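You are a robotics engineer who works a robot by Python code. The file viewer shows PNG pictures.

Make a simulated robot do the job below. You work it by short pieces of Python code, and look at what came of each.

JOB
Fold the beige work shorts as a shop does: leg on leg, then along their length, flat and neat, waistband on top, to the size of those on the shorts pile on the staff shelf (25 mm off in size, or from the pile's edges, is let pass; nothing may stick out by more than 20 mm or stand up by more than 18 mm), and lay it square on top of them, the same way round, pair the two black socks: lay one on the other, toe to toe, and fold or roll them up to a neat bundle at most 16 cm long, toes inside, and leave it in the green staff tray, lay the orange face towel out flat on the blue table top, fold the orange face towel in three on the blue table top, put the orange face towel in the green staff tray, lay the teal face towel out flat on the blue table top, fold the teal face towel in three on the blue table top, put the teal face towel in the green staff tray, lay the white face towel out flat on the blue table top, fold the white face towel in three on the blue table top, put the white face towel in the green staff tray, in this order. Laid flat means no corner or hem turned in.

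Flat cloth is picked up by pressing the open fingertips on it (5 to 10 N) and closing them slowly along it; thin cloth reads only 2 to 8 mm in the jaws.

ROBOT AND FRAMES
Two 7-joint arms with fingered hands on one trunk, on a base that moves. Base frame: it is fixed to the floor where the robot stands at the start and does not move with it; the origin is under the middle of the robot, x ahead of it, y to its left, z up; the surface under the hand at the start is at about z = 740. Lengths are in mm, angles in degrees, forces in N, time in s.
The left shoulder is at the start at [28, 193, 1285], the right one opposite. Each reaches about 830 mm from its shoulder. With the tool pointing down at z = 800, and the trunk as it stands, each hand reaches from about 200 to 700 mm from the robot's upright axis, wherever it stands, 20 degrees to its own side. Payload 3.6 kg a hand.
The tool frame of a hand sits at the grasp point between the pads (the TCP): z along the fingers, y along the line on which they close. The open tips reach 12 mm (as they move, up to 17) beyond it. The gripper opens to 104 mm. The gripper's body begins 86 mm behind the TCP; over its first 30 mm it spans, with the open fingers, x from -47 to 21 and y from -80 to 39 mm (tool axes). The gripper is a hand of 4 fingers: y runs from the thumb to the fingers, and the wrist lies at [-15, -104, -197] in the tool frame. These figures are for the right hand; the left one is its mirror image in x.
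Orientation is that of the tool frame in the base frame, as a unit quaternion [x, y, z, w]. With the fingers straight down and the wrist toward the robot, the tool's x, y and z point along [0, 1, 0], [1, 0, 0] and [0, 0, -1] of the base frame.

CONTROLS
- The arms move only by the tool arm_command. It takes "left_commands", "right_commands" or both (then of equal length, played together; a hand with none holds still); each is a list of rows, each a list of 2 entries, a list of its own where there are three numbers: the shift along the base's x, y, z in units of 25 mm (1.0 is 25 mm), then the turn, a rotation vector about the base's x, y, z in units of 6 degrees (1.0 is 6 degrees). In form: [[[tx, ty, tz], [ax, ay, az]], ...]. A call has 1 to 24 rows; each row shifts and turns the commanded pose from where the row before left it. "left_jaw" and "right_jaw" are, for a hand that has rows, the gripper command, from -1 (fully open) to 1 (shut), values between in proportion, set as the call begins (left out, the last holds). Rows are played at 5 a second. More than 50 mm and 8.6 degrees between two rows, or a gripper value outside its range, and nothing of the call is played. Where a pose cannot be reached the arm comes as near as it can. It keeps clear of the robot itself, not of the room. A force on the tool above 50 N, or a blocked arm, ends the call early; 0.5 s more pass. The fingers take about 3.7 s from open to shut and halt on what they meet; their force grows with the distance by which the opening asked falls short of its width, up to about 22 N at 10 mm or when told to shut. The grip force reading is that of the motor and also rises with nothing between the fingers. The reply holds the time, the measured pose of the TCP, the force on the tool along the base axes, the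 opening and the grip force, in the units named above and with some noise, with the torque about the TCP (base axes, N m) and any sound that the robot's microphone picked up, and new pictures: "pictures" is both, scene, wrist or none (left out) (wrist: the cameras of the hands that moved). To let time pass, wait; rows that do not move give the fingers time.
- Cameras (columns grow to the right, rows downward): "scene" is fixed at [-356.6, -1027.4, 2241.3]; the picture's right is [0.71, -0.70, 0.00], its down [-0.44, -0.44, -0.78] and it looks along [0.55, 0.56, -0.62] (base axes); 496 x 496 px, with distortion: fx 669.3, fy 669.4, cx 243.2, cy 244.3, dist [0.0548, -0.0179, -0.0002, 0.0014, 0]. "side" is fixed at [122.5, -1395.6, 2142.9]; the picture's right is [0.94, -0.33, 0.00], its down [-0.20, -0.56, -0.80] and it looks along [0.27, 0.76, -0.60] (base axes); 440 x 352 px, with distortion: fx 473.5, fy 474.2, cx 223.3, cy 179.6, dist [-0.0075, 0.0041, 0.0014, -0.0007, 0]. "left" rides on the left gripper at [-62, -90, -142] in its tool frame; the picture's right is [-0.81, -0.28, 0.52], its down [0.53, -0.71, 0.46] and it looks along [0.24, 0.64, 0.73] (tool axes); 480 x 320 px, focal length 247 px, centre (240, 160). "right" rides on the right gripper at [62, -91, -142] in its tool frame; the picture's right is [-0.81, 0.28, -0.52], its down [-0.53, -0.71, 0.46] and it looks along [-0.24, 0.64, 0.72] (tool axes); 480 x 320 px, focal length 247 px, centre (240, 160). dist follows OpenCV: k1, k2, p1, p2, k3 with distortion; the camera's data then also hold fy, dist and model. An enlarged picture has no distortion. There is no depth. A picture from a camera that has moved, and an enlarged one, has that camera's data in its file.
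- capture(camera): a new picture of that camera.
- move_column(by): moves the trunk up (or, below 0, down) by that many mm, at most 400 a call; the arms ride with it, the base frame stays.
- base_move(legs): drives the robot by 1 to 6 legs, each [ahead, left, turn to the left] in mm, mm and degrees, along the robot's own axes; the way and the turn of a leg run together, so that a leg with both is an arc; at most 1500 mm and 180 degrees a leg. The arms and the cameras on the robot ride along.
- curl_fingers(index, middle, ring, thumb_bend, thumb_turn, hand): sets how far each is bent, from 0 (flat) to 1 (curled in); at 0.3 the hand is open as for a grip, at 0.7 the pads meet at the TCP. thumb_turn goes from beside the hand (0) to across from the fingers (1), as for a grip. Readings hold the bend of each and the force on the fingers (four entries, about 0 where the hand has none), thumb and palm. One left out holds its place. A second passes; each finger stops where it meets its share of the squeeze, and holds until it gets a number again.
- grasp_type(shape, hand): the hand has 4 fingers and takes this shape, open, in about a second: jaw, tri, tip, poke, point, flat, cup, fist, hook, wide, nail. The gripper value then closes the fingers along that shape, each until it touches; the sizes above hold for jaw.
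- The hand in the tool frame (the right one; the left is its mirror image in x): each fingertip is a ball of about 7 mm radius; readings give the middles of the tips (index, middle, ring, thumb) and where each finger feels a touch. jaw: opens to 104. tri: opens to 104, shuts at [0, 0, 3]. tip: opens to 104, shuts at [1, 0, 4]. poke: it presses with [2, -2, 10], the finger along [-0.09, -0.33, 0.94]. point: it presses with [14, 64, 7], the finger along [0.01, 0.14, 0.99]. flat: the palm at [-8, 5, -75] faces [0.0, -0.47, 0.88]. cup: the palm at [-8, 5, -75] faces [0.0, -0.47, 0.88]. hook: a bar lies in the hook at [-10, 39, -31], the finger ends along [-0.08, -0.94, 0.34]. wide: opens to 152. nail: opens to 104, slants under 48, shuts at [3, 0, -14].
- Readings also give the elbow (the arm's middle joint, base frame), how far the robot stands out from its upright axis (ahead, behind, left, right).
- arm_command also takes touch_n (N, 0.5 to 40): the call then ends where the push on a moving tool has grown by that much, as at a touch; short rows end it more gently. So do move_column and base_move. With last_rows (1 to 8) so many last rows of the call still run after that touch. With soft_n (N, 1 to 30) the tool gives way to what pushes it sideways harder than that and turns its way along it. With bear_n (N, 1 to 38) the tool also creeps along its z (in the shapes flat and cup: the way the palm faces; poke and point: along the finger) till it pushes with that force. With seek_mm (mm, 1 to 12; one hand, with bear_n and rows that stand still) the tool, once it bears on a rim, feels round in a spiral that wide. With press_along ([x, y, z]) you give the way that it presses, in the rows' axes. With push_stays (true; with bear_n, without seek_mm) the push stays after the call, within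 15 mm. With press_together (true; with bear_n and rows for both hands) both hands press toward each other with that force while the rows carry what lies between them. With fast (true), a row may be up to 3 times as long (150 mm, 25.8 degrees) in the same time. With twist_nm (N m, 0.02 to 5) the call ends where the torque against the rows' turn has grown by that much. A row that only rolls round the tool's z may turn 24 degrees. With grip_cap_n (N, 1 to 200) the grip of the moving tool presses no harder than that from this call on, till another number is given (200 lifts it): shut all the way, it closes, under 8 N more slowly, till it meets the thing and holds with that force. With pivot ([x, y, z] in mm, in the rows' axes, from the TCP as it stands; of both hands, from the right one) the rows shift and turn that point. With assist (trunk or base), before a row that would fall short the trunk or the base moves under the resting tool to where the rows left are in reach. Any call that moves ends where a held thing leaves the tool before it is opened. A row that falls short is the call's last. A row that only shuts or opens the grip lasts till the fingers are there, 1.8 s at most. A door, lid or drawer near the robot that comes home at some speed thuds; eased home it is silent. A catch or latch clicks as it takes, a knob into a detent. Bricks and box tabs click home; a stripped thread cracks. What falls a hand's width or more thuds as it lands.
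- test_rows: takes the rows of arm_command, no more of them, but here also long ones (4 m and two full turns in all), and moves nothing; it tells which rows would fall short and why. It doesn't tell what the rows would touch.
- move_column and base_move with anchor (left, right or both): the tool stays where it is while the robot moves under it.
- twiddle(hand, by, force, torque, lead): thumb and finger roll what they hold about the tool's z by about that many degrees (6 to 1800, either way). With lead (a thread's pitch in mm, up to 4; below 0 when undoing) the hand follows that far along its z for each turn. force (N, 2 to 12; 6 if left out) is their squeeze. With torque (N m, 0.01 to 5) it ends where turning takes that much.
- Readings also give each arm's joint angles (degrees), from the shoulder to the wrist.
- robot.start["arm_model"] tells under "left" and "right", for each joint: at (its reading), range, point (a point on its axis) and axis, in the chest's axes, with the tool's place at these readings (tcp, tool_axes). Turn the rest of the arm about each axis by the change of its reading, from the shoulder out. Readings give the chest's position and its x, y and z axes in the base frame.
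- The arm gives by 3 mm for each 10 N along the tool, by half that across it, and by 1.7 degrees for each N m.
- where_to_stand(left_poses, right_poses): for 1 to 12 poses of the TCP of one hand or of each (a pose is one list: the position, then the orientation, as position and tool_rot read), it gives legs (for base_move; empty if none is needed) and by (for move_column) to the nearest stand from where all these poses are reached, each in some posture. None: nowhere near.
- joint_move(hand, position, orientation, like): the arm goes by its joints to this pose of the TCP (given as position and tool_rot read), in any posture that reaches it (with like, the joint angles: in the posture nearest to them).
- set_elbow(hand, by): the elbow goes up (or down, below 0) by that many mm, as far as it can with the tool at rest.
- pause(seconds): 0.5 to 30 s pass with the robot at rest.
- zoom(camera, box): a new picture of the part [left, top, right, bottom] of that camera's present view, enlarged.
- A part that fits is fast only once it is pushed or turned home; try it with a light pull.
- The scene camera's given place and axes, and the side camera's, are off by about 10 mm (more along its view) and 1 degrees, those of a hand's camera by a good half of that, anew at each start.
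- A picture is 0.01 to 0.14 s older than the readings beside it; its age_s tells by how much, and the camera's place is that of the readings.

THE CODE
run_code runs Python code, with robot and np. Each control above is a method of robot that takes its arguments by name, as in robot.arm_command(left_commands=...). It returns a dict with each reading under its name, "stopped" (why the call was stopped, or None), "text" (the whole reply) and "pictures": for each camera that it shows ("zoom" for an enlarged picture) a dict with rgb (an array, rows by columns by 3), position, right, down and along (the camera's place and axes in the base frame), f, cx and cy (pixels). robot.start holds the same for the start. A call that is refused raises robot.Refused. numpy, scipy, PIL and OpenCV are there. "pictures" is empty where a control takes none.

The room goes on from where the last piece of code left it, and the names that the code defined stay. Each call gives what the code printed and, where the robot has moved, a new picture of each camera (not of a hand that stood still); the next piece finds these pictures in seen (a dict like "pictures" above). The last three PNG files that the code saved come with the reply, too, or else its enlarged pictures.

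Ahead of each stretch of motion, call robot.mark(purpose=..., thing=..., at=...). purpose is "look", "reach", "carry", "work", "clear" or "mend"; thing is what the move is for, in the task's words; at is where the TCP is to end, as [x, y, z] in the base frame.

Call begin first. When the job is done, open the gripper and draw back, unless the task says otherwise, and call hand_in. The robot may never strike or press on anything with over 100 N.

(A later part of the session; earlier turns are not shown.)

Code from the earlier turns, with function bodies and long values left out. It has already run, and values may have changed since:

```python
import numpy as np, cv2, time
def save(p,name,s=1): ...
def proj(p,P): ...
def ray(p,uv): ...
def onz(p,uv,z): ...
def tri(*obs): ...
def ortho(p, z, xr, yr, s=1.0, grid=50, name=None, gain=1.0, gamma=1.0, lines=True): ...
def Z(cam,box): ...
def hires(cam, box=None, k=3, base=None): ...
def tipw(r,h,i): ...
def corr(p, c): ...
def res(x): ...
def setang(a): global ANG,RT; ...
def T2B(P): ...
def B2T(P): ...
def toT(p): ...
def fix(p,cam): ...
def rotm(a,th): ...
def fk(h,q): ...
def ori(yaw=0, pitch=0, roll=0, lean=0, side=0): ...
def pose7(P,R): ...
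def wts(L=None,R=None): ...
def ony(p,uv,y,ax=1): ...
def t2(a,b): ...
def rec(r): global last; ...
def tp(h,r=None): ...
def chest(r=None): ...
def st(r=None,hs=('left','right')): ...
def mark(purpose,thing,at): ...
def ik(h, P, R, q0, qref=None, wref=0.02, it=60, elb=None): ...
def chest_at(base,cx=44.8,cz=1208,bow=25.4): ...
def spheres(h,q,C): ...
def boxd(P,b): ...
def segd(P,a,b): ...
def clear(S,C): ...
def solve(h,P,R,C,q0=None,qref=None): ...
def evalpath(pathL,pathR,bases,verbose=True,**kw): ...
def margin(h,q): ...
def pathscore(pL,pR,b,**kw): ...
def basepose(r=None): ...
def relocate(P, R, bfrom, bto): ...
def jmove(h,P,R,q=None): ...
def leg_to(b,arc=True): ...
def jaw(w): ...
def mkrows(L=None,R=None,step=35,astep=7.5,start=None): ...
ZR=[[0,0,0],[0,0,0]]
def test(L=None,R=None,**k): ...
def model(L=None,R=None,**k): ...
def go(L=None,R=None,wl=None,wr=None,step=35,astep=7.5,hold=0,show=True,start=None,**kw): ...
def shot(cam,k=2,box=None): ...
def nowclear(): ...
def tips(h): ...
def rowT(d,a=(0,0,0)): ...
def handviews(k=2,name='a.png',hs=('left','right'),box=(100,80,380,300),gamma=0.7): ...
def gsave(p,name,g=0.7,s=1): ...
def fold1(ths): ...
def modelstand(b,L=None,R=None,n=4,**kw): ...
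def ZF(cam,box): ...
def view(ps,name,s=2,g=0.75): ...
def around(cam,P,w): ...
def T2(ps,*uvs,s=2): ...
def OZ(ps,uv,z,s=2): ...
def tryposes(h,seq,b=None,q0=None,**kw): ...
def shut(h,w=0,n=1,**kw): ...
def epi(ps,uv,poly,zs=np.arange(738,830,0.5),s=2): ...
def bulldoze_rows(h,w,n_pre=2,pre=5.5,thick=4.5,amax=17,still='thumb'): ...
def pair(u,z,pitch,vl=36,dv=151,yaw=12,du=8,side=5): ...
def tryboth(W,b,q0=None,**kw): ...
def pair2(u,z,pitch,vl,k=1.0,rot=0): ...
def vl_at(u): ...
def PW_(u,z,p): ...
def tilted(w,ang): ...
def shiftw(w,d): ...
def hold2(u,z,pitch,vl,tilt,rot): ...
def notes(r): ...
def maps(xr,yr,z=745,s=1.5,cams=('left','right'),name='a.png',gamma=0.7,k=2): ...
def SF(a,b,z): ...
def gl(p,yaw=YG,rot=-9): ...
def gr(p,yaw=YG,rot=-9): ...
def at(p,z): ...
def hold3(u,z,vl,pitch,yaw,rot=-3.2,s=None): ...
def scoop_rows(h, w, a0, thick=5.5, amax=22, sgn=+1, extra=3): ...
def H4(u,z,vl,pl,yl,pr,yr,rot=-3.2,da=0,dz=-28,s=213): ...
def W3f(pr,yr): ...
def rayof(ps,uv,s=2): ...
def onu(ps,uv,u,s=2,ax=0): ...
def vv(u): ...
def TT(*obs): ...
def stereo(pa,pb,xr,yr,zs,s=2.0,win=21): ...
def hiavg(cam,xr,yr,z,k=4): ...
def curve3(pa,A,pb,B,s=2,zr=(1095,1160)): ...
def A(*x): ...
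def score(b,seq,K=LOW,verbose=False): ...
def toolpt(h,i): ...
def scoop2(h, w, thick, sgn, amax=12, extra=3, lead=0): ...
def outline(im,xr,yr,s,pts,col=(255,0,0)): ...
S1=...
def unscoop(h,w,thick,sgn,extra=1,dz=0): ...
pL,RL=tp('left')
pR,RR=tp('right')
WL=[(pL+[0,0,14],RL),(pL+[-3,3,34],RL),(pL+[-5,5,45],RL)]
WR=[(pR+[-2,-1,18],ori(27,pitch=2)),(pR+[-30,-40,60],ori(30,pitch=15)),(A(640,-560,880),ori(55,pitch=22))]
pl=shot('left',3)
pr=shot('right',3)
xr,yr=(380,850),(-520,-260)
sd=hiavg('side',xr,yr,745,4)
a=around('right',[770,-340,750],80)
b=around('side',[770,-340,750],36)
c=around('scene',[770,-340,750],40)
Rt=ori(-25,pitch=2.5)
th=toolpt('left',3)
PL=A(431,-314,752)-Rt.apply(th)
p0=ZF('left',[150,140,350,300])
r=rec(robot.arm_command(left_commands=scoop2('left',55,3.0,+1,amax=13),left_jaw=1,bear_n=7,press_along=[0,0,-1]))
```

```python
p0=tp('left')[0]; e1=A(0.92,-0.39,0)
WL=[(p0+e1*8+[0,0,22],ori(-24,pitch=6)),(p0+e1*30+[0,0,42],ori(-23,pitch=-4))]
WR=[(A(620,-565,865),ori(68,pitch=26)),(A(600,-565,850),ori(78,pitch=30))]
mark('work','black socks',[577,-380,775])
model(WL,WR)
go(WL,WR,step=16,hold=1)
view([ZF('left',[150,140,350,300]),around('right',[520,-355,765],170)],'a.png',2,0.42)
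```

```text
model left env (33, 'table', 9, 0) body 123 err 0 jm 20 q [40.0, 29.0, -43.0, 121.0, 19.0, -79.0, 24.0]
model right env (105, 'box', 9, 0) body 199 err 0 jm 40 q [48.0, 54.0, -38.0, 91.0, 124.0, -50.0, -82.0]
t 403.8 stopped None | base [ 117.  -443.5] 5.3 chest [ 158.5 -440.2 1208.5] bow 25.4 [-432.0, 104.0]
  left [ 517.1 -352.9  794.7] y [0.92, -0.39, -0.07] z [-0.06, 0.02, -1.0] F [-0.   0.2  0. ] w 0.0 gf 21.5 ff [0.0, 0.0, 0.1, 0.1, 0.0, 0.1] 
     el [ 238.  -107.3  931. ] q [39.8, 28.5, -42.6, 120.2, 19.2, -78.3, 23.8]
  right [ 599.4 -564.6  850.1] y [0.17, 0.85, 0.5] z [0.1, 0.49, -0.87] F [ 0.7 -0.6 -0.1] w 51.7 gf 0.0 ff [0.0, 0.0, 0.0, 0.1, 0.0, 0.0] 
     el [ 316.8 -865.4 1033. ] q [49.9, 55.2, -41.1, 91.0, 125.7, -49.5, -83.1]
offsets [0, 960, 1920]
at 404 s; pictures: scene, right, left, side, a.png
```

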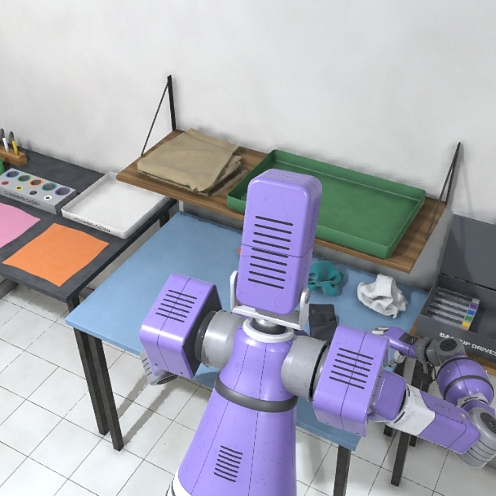

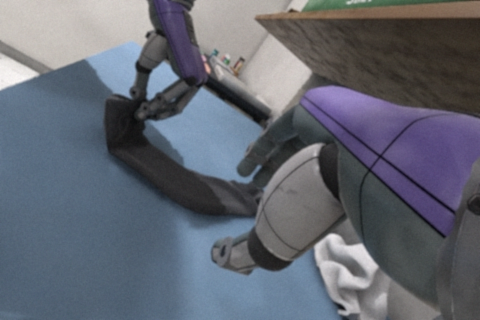

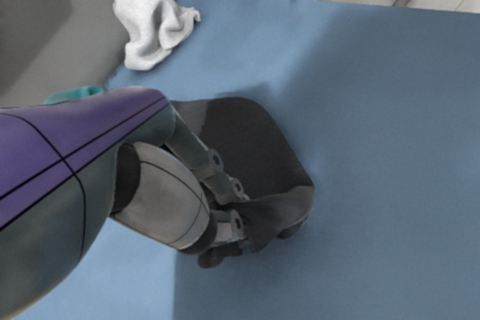

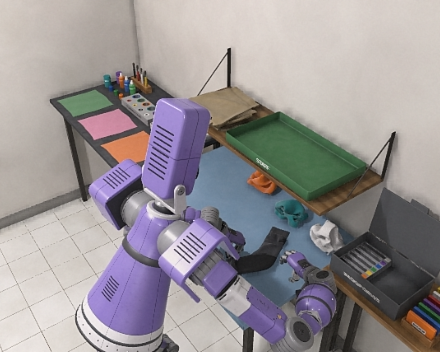

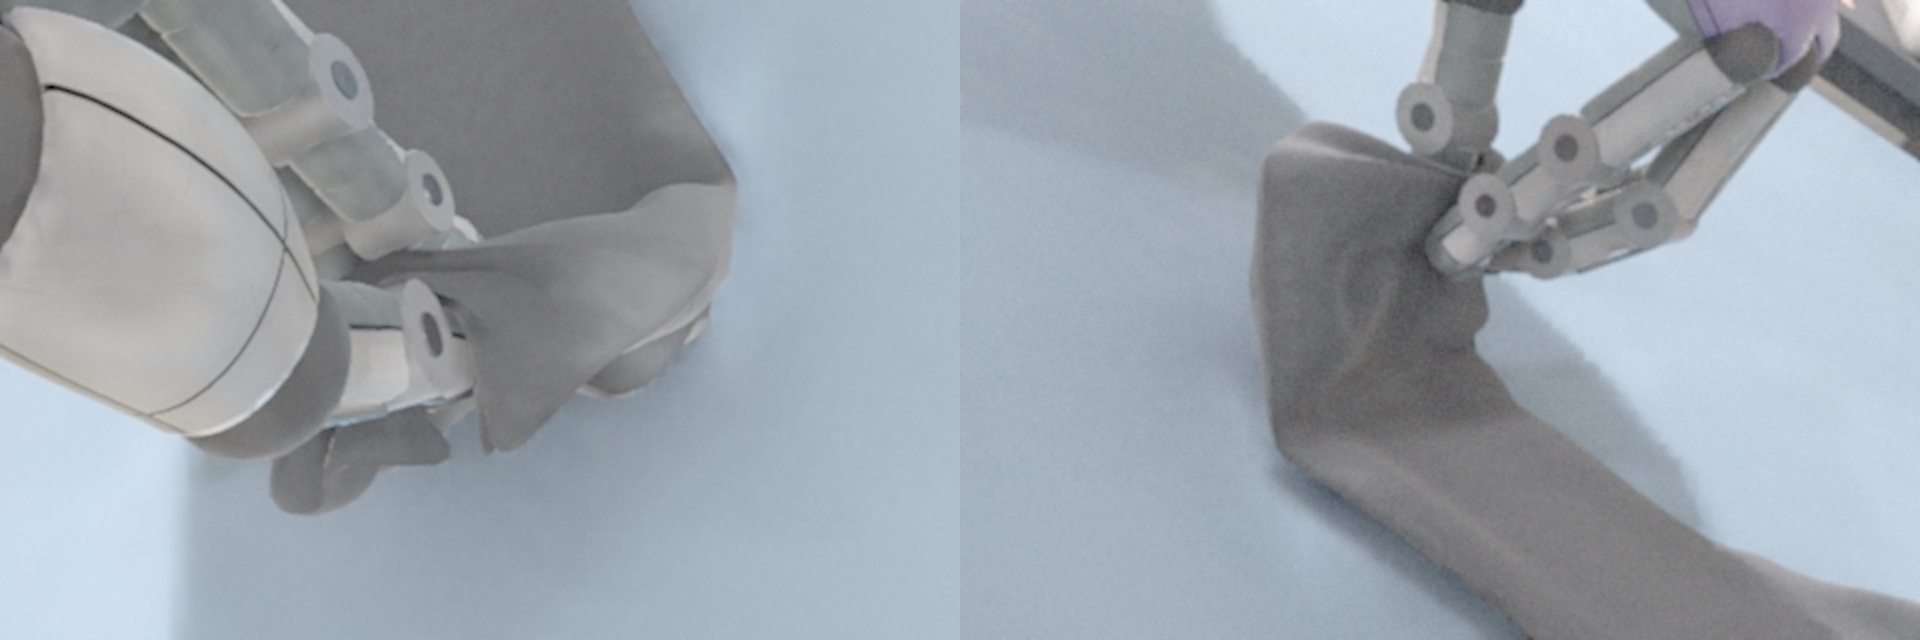

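```python
WL=[(p0+e1*58+[0,2,42],ori(-22,pitch=-18)),(p0+e1*84+[0,4,28],ori(-21,pitch=-30)),(p0+e1*92+[0,5,20],ori(-21,pitch=-34))]
model(WL); test(WL)
go(WL,step=14,hold=1); print(tips('left'))
view([ZF('left',[130,120,370,320]),around('right',[560,-370,765],170)],'a.png',2,0.42)
xr,yr=(450,850),(-500,-260)
save(np.hstack([ortho(p,748,xr,yr,2.2,grid=25,gamma=0.42) for p in (shot('left',2),shot('right',3),hiavg('side',xr,yr,745,4))]),'b.png')
```

```text
model left env (20, 'table', 9, 4) body 154 err 0 jm 17 q [64.0, 8.0, -46.0, 79.0, 31.0, -98.0, 17.0]
test 5 every row is in reach
left fingertips at the last pose, as now bent (base frame): [[656.0, -195.0, 772.0], [657.0, -178.0, 771.0], [659.0, -160.0, 776.0], [645.0, -187.0, 780.0]]
t 405.2 stopped None | base [ 117.1 -443.5] 5.3 chest [ 158.9 -440.5 1209. ] bow 25.3 [-432.0, 104.0]
  left [ 574.7 -372.8  775.9] y [0.77, -0.3, -0.56] z [-0.52, 0.2, -0.83] F [-0.6 -0.8 -0.7] w 0.0 gf 22.0 ff [0.0, 0.0, 0.1, 0.1, 0.0, 0.0] 
     el [ 369.9 -195.7  975. ] q [65.4, 9.8, -49.5, 78.5, 34.6, -96.5, 18.6]
[[ 571.  -378.8  772.3]
 [ 576.1 -362.7  771.7]
 [ 584.4 -346.9  774.7]
 [ 562.4 -367.9  779.9]]
offsets [0, 960, 1920]
at 405 s; pictures: scene, left, side, a.png, b.png
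```

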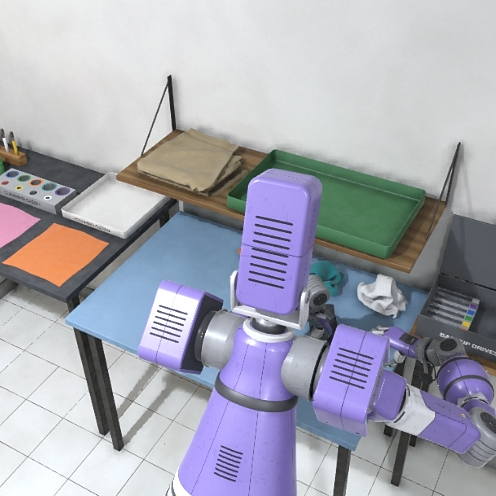

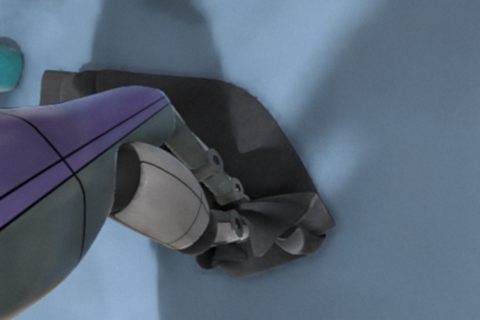

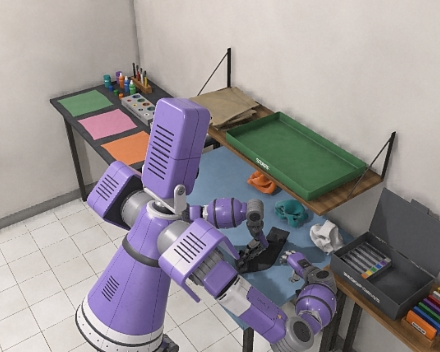

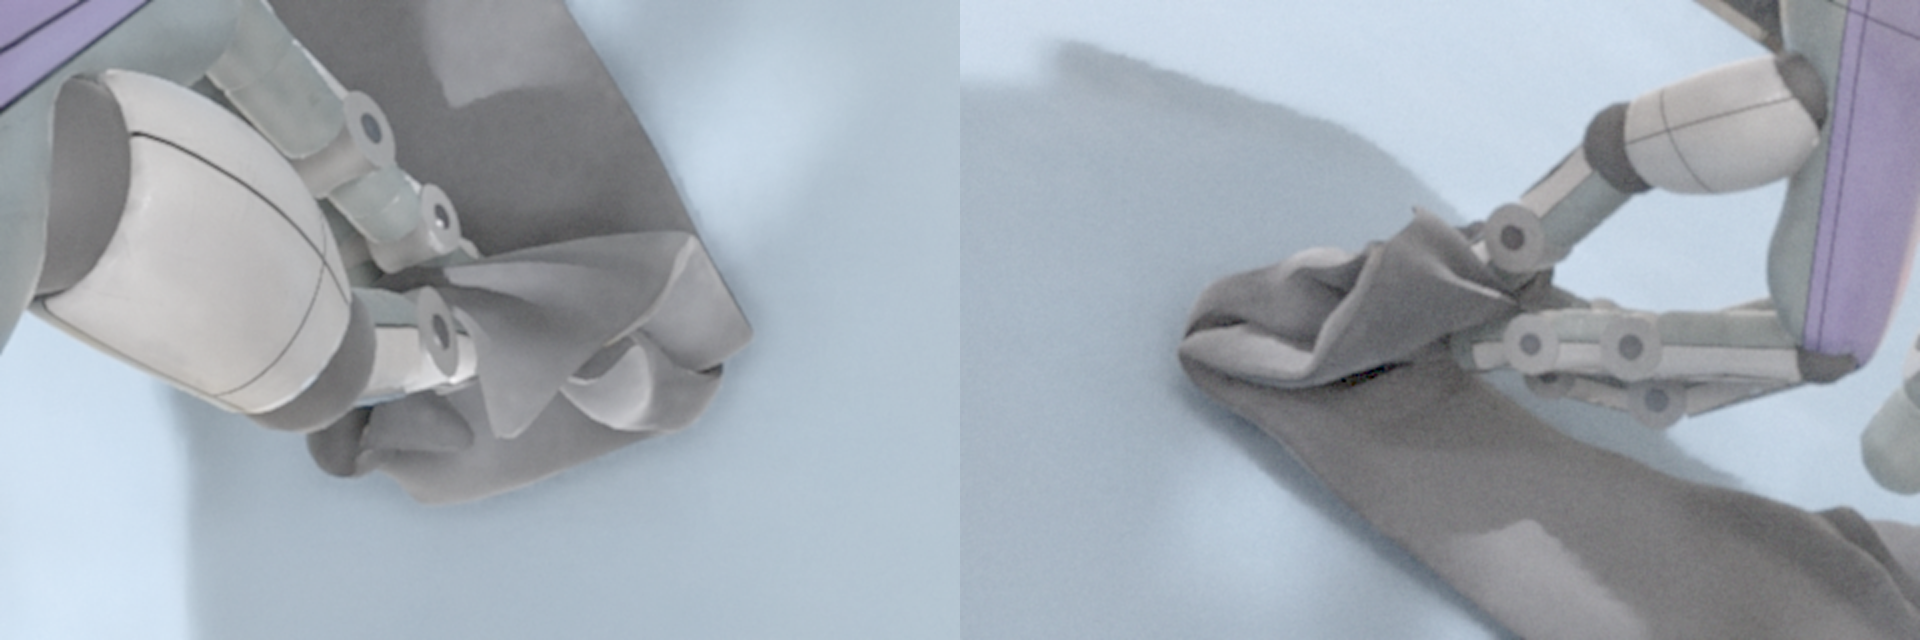

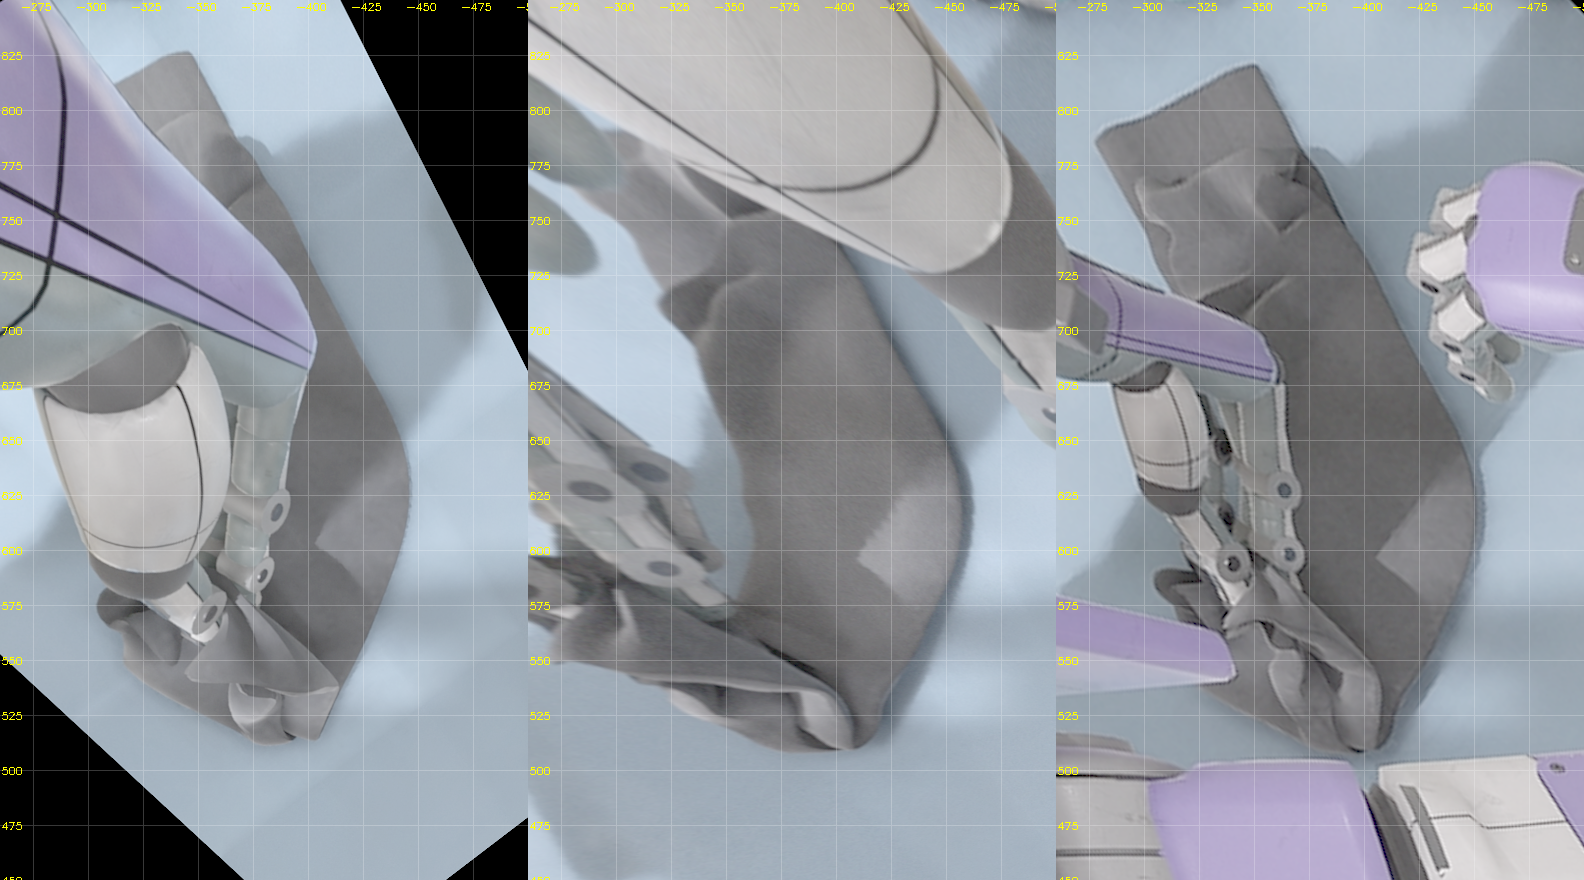

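```python
Rr=ori(-22,pitch=-36); pe=A(598,-389,767)
go(L=[(A(590,-384,773),Rr),(pe,Rr)],step=12,show=False)
zt=Rr.as_matrix()[:,2]; yt=Rr.as_matrix()[:,1]
mark('clear','black socks',[590,-372,830])
rec(robot.arm_command(left_commands=[rowT(-yt*3)]*3+[ZR],left_jaw=jaw(22)))
p=tp('left')[0]
WL=[(p+e1*16+[0,0,6],Rr),(p+e1*30+[0,0,24],ori(-22,pitch=-30)),(p+e1*10+[0,4,58],ori(-24,pitch=-14)),(A(560,-375,832),ori(-25,pitch=0))]
model(WL)
go(WL,step=16,hold=2)
view([ZF('left',[130,120,370,320]),around('right',[560,-370,765],150)],'a.png',2,0.42)
save(np.hstack([ortho(p,752,xr,yr,2.2,grid=25,gamma=0.42) for p in (shot('left',2),shot('right',3),hiavg('side',xr,yr,745,4))]),'b.png')
```

```text
model left env (33, 'table', 9, 0) body 138 err 0 jm 21 q [49.0, 26.0, -45.0, 117.0, 23.0, -78.0, 24.0]
t 410.4 stopped None | base [ 117.1 -443.5] 5.3 chest [ 158.9 -440.5 1209. ] bow 25.3 [-432.0, 104.0]
  left [ 560.2 -375.2  832. ] y [0.91, -0.42, 0.0] z [0.0, 0.0, -1.0] F [0.  0.  0.1] w 24.1 gf 0.0 ff [0.0, 0.0, 0.1, 0.1, 0.0, 0.1] 
     el [ 281.6 -115.4  944. ] q [48.9, 26.2, -45.1, 117.1, 22.4, -77.9, 24.0]
offsets [0, 960, 1920]
at 410 s; pictures: scene, left, side, a.png, b.png
```

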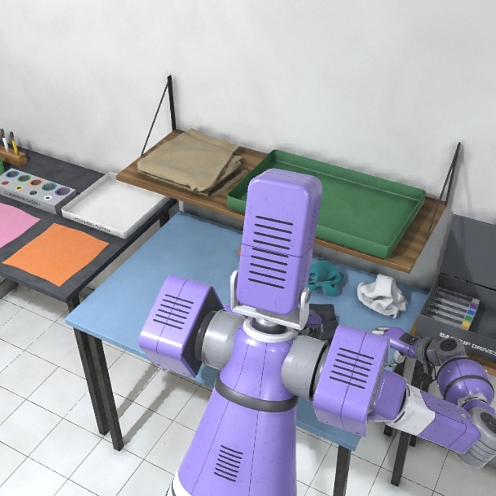

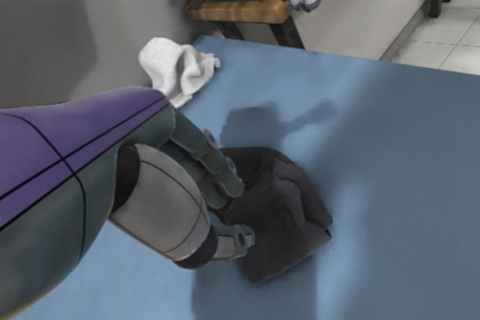

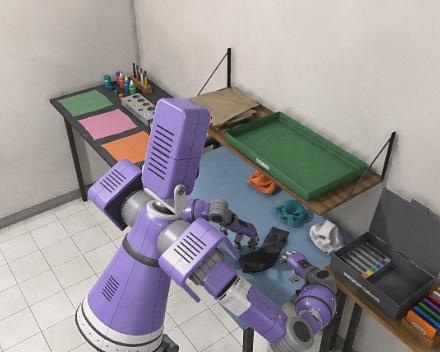

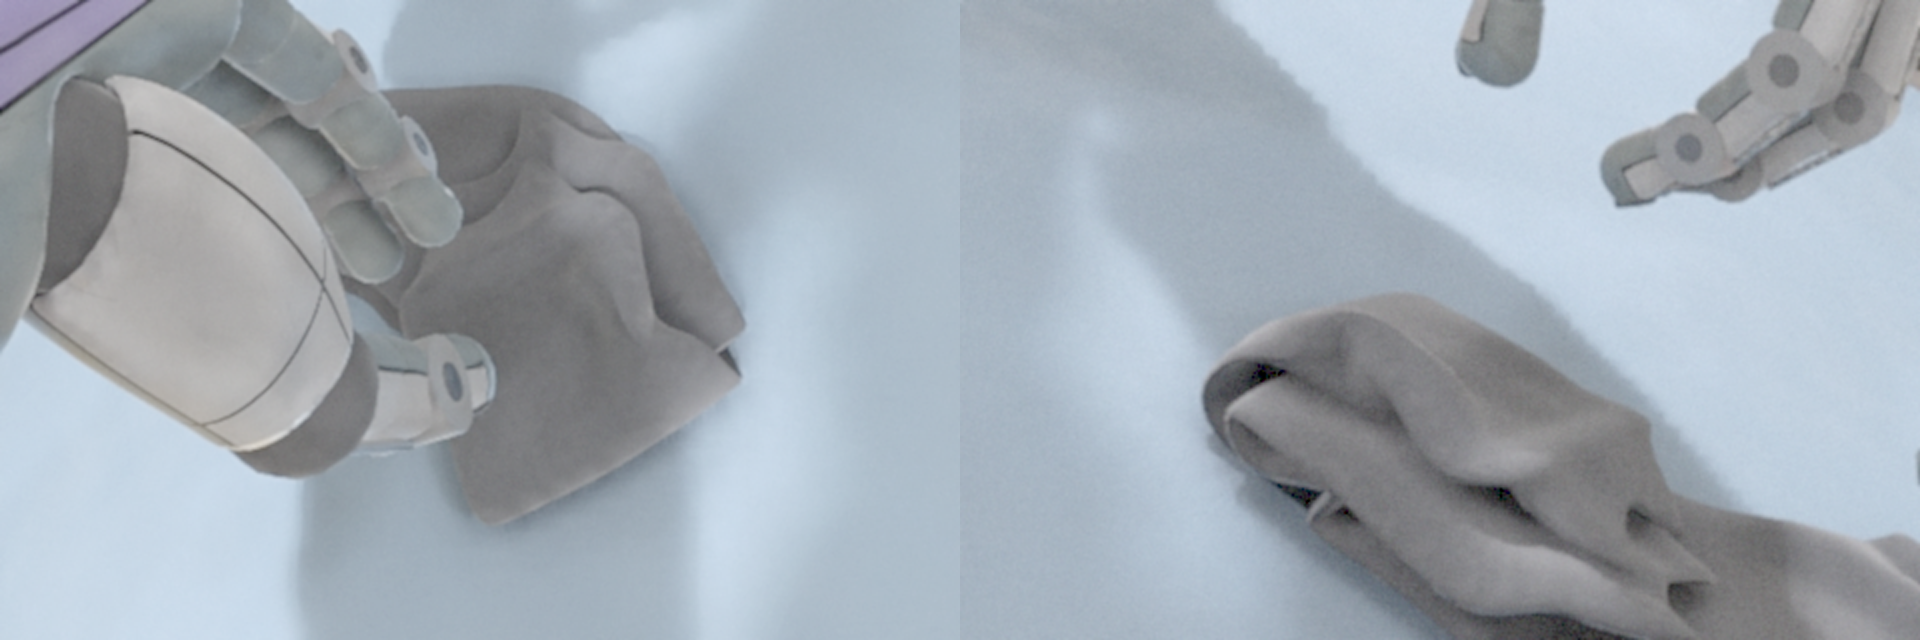

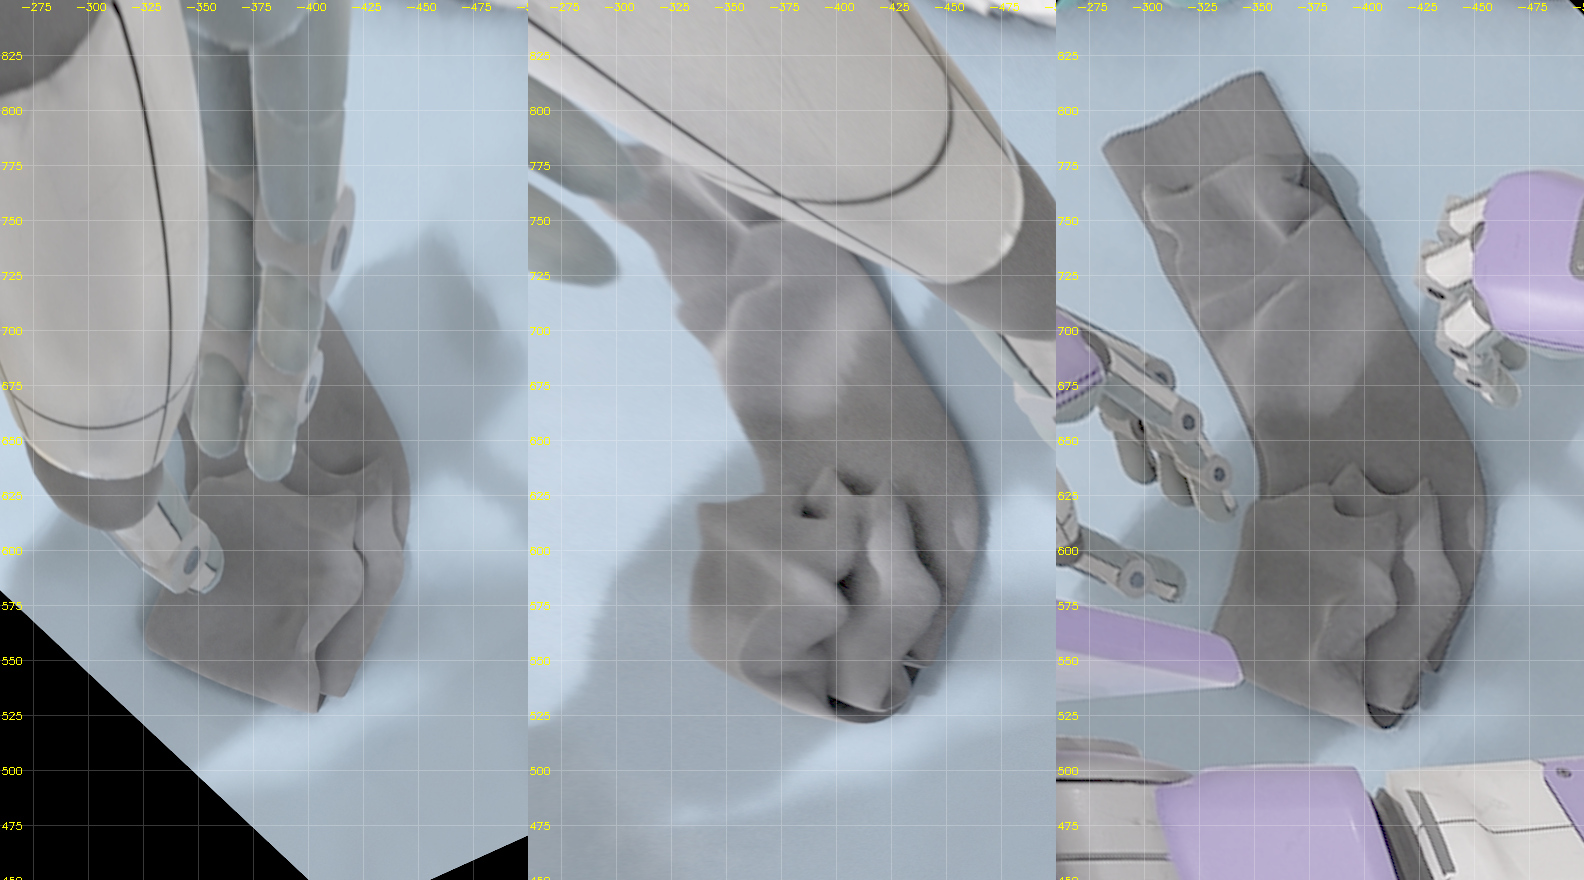

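```python
Rt=ori(-21,pitch=4)
th=toolpt('left',3); th[1]=-31.5; th[2]=3.5
PL=A(525,-361,752)-Rt.apply(th); print(PL)
Wf=[(A(585,-382,780),ori(-15,pitch=8)),(A(610,-386,800),ori(-4,pitch=-6)),(A(640,-386,796),ori(8,pitch=-22)),(A(662,-382,776),ori(15,pitch=-32)),(A(680,-376,784),ori(14,pitch=-26)),(A(680,-376,815),ori(8,pitch=-10))]
model(L=[(PL,Rt)]+Wf); test(L=[(PL,Rt)]+Wf)
mark('work','black socks',PL)
go(L=[(PL+[-4,2,30],Rt),(PL,Rt)],wl=45,step=18,show=False)
r=rec(robot.arm_command(left_commands=[rowT([0,0,-2]),ZR,ZR],bear_n=6,press_along=[0,0,-1])); print(notes(r)); st(hs=['left']); print(tips('left'))
view([ZF('left',[130,120,370,320]),around('right',[560,-370,765],150)],'a.png',2,0.42)
```

```text
[ 554.2 -372.   757.7]
model left env (20, 'shelf', 5, 10) body 127 err 0 jm 20 q [63.0, 4.0, -39.0, 80.0, 9.0, -87.0, 39.0]
test 14 every row is in reach
left fingertips at the last pose, as now bent (base frame): [[778.0, -158.0, 808.0], [771.0, -143.0, 808.0], [764.0, -127.0, 811.0], [742.0, -169.0, 815.0]]
[]
t 413.0 stopped None | base [ 117.1 -443.5] 5.3 chest [ 158.2 -440.3 1209. ] bow 25.3 [-432.0, 104.0]
  left [ 554.3 -371.8  757.7] y [0.93, -0.36, 0.07] z [0.07, -0.02, -1.0] F [-0.4  1.   5.8] w 43.9 gf 0.1 ff [0.1, 0.0, 0.0, 0.0, 0.0, 0.0] 
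     el [ 238.9 -118.   926. ] q [39.8, 26.7, -47.2, 110.2, 10.5, -62.0, 28.2]
[[ 580.  -388.1  755.1]
 [ 585.8 -372.   755.7]
 [ 592.6 -356.6  758.9]
 [ 525.8 -361.3  752.2]]
offsets [0, 960, 1920]
at 413 s; pictures: scene, left, side, a.png
```

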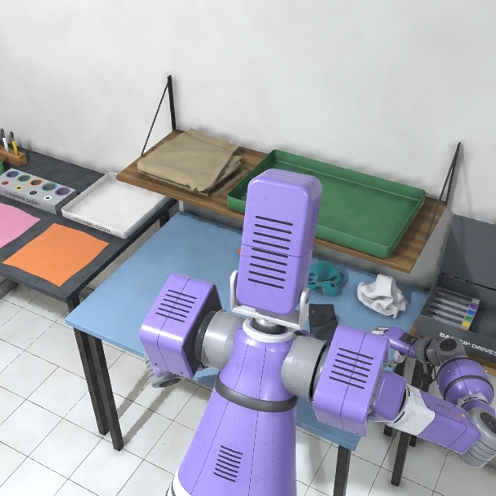

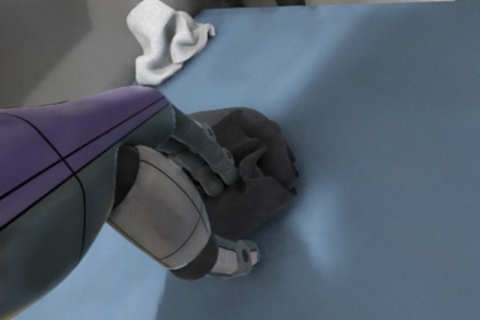

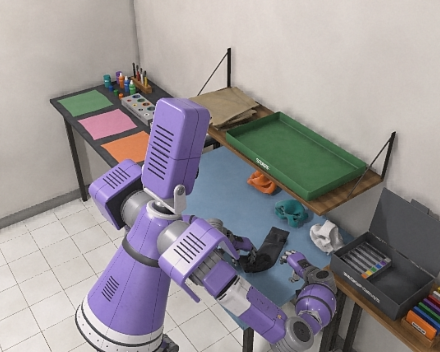

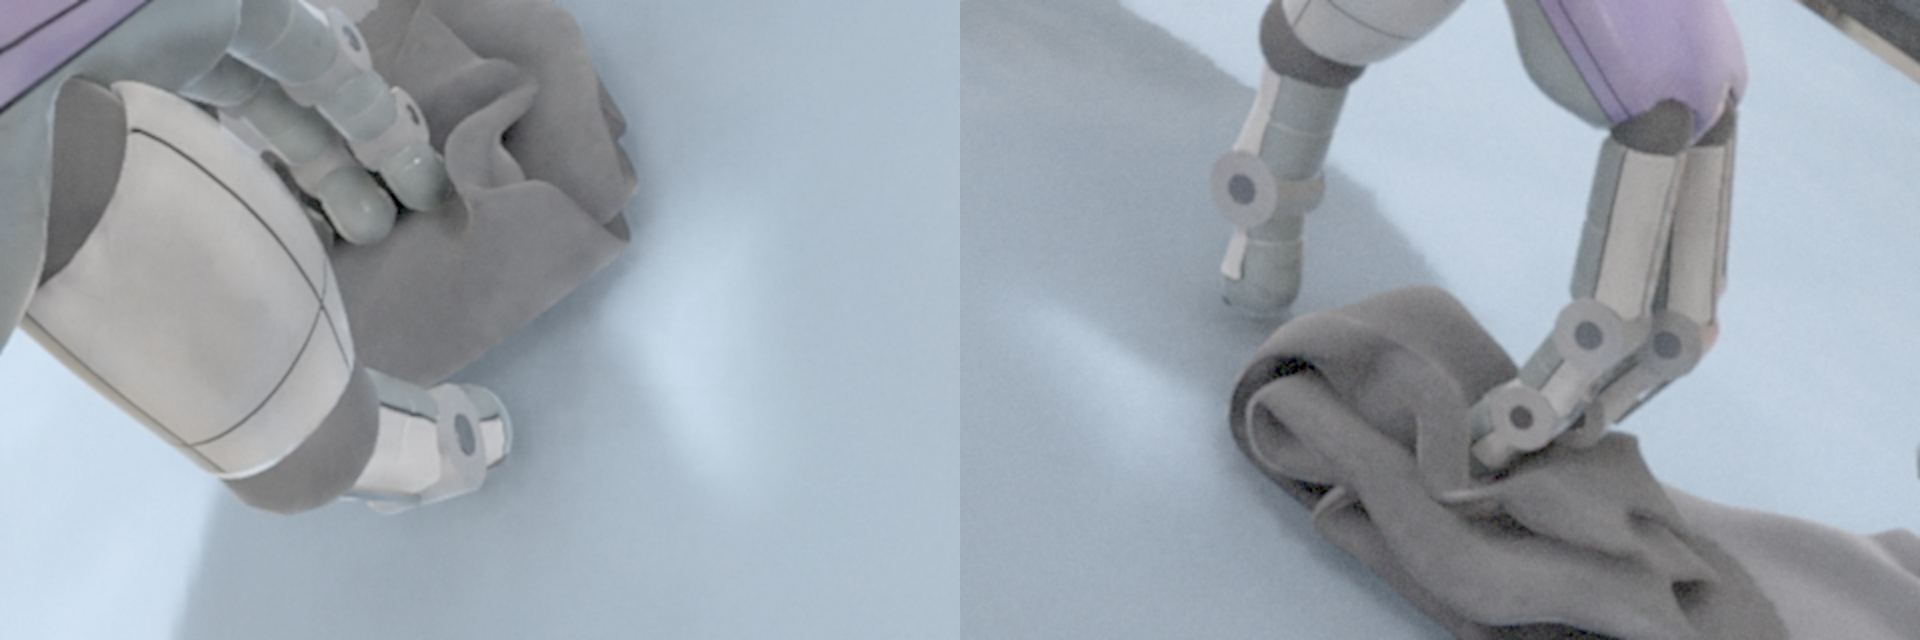

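```python
import time, inspect
st()
print([(np.round(p,0), ) for p,r in Wf])
```

```text
t 413.0 stopped None | base [ 117.1 -443.5] 5.3 chest [ 158.2 -440.3 1209. ] bow 25.3 [-432.0, 104.0]
  left [ 554.3 -371.8  757.7] y [0.93, -0.36, 0.07] z [0.07, -0.02, -1.0] F [-0.4  1.   5.8] w 43.9 gf 0.1 ff [0.1, 0.0, 0.0, 0.0, 0.0, 0.0] 
     el [ 238.9 -118.   926. ] q [39.8, 26.7, -47.2, 110.2, 10.5, -62.0, 28.2]
  right [ 599.4 -564.8  850. ] y [0.17, 0.85, 0.5] z [0.1, 0.49, -0.87] F [ 0.6 -0.6  0. ] w 51.7 gf 0.1 ff [0.1, 0.0, 0.1, 0.0, 0.1, 0.1] 
     el [ 316.8 -865.4 1033. ] q [49.9, 55.1, -41.1, 90.9, 125.7, -49.5, -83.1]
[(array([ 585., -382.,  780.]),), (array([ 610., -386.,  800.]),), (array([ 640., -386.,  796.]),), (array([ 662., -382.,  776.]),), (array([ 680., -376.,  784.]),), (array([ 680., -376.,  815.]),)]
at 413 s; pictures: none, as the robot has not moved
```

```python
print(tips('left'))
pr=shot('right',2); pl=shot('left',2); ps=around('side',A(650,-370,750),120)
view([pr,pl,ps],'a.png')
for p,r in Wf: 
    M=r.as_matrix(); print(np.round(p), np.round(M[:,1],2), np.round(M[:,2],2))
```

```text
[[ 580.  -388.1  755.1]
 [ 585.8 -372.   755.7]
 [ 592.6 -356.6  758.9]
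 [ 525.8 -361.3  752.2]]
offsets [0, 1920, 3840, 4720]
[ 585. -382.  780.] [ 1.  -0.3  0.1] [ 0.1 -0.  -1. ]
[ 610. -386.  800.] [ 1.  -0.1 -0.1] [-0.1  0.  -1. ]
[ 640. -386.  796.] [ 0.9  0.1 -0.4] [-0.4 -0.1 -0.9]
[ 662. -382.  776.] [ 0.8  0.2 -0.5] [-0.5 -0.1 -0.8]
[ 680. -376.  784.] [ 0.9  0.2 -0.4] [-0.4 -0.1 -0.9]
[ 680. -376.  815.] [ 1.   0.1 -0.2] [-0.2 -0.  -1. ]
at 413 s; pictures: none, as the robot has not moved
```

```python
view([pr],'a.png',s=1); view([pl],'b.png',s=1); view([ps],'c.png',s=1)
```

```text
offsets [0, 960]
offsets [0, 960]
offsets [0, 440]
at 413 s; pictures: a.png, b.png, c.png
```

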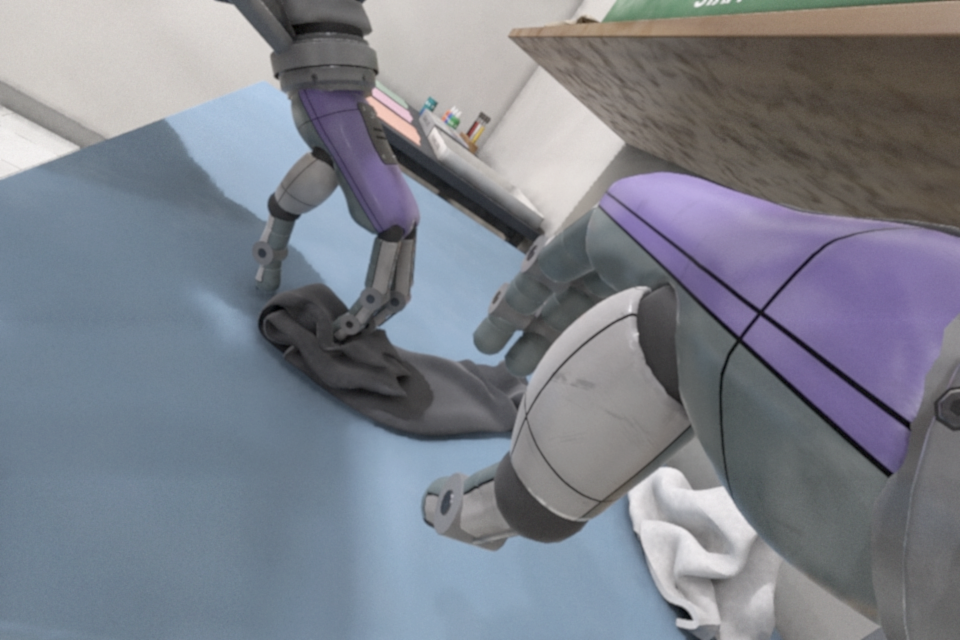

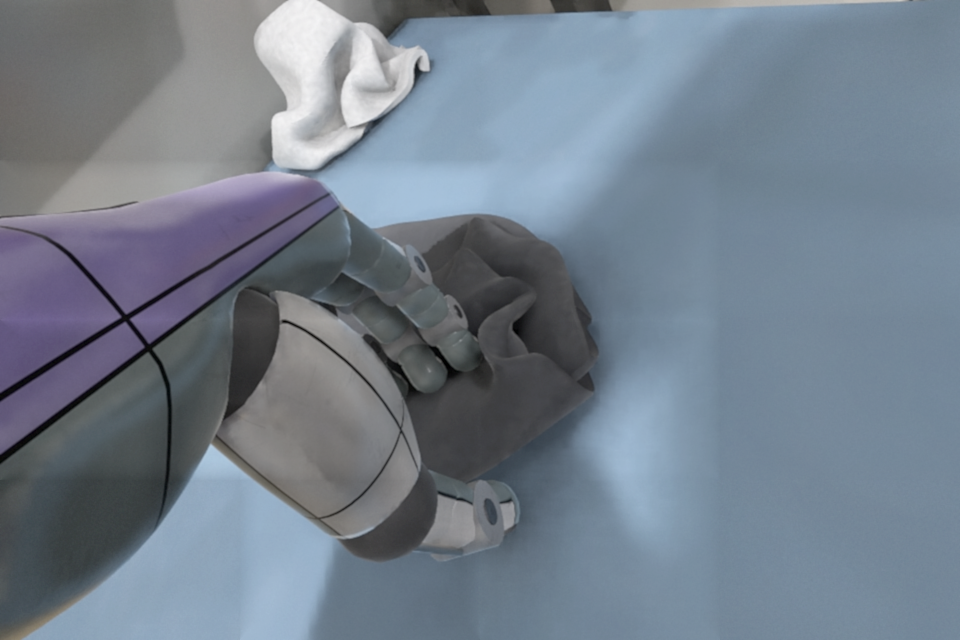

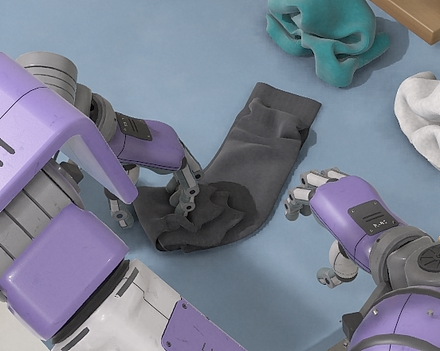

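```python
mark('reach','black socks',A(575,-380,755))
p,R=tp('left'); M=R.as_matrix(); x=M[:,0].copy(); x[2]=0; x/=np.linalg.norm(x)
r=rec(robot.arm_command(left_commands=[rowT(A(0,0,-1.5),-x*3.7),ZR],bear_n=7,press_along=[0,0,-1])); print(notes(r)); print(tips('left'))
r=rec(robot.arm_command(left_commands=scoop2('left',44,7,+1,amax=20),left_jaw=1,bear_n=7,press_along=[0,0,-1])); print(notes(r)); st(hs=['left']); print(tips('left'))
pr=shot('right',2); pl=shot('left',2)
view([pr],'a.png',s=1); view([pl],'b.png',s=1)
```

```text
['left_touch: [-, -, -, [-3.5, -33.9, 11.7]]']
[[ 580.2 -388.1  757.3]
 [ 586.3 -373.1  755.8]
 [ 591.7 -356.4  759.2]
 [ 525.4 -361.3  748.9]]
[]
t 416.6 stopped None | base [ 117.1 -443.5] 5.3 chest [ 158.3 -440.4 1209. ] bow 25.3 [-432.0, 104.0]
  left [ 574.  -380.3  758.2] y [0.87, -0.34, 0.35] z [0.32, -0.12, -0.94] F [ 0.7 -0.4  6.1] w 0.0 gf 22.0 ff [0.0, 0.0, 0.1, 0.0, 0.1, 0.0] 
     el [ 200.8 -123.1  916. ] q [31.8, 26.2, -44.0, 108.0, -3.5, -41.2, 32.1]
[[ 578.4 -386.   755.6]
 [ 583.8 -372.1  756.4]
 [ 584.1 -353.9  758.3]
 [ 564.6 -376.3  749.8]]
offsets [0, 960]
offsets [0, 960]
at 417 s; pictures: scene, left, side, a.png, b.png
```

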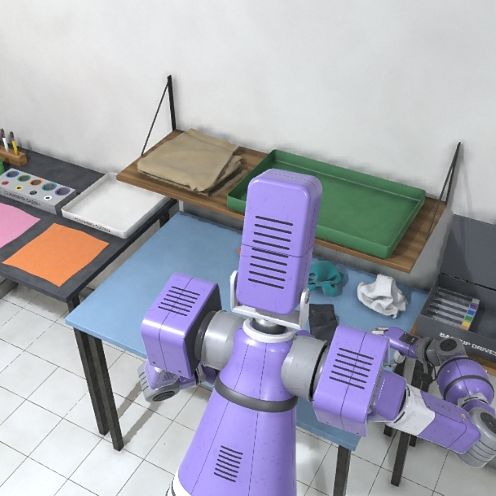

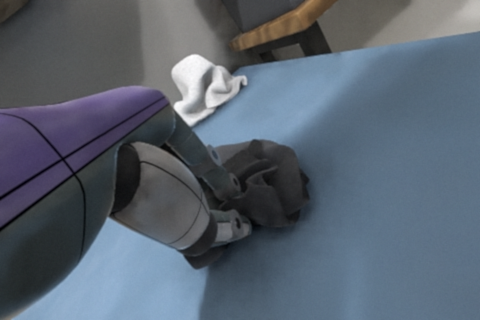

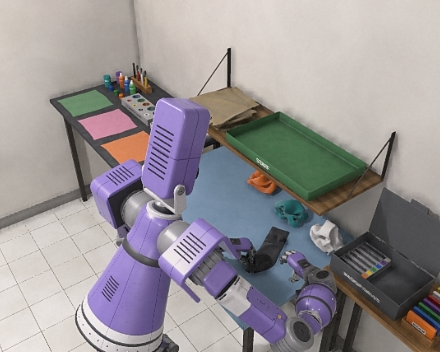

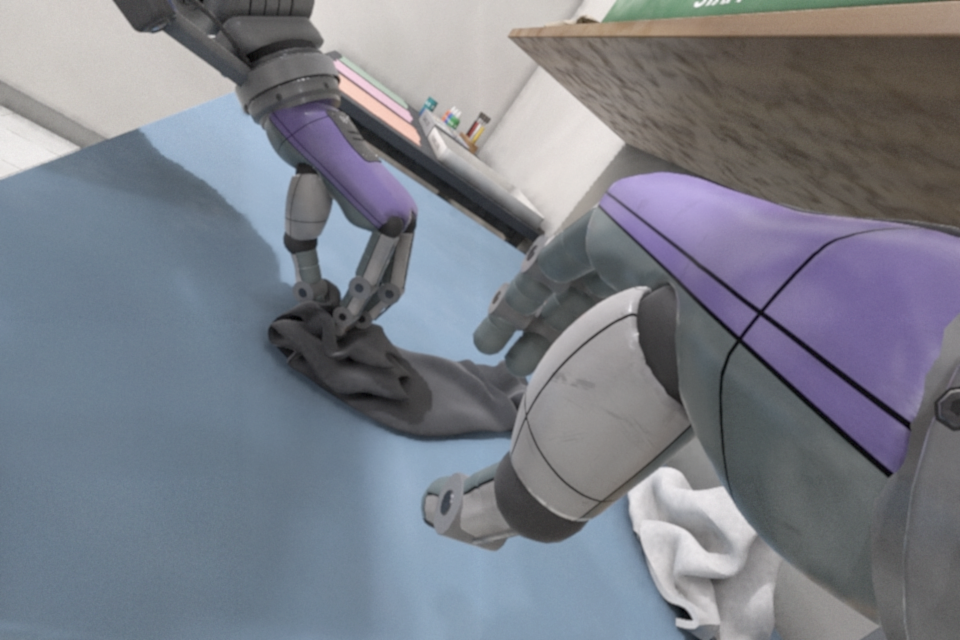

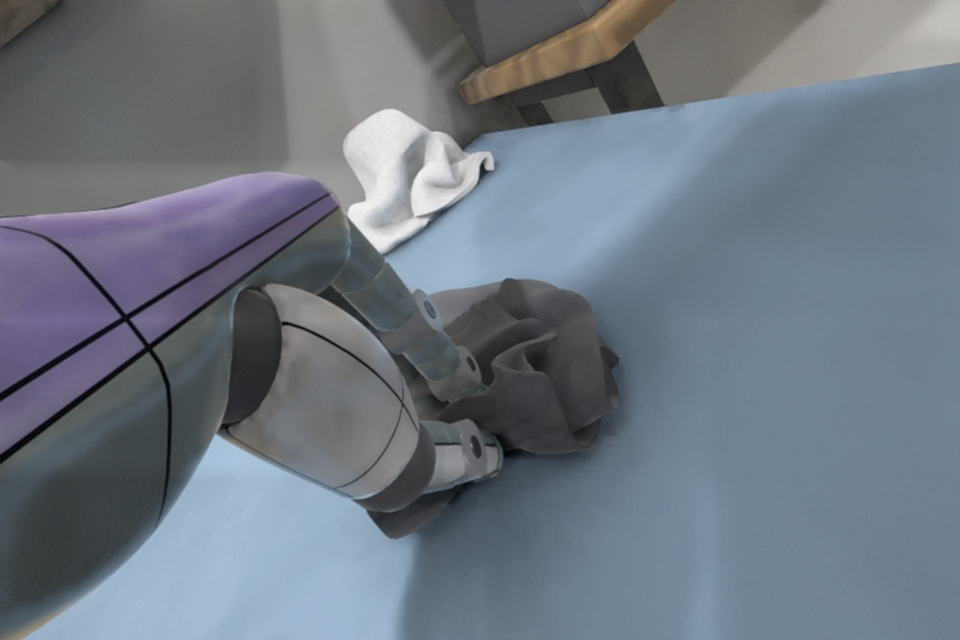

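```python
mark('work','black socks',A(662,-382,776))
go(L=Wf[:2],step=14,astep=6)
pr=shot('right',2); pl=shot('left',2); ps=around('side',A(650,-370,750),100)
view([pr],'a.png',s=1); view([pl],'b.png',s=1); view([ps],'c.png',s=2)
```

```text
t 418.4 stopped None | base [ 117.1 -443.5] 5.3 chest [ 158.9 -440.4 1208.9] bow 25.3 [-432.0, 104.0]
  left [ 609.8 -385.5  796.6] y [0.99, -0.06, -0.11] z [-0.11, 0.0, -0.99] F [ 0.2 -0.2 -0.2] w 0.0 gf 22.0 ff [0.1, 0.0, 0.0, 0.1, 0.1, 0.0] 
     el [ 311.3 -189.3  933. ] q [51.7, 11.6, -42.8, 98.7, 9.2, -84.9, 35.8]
offsets [0, 960]
offsets [0, 960]
offsets [0, 880]
at 419 s; pictures: scene, left, side, a.png, b.png, c.png
```

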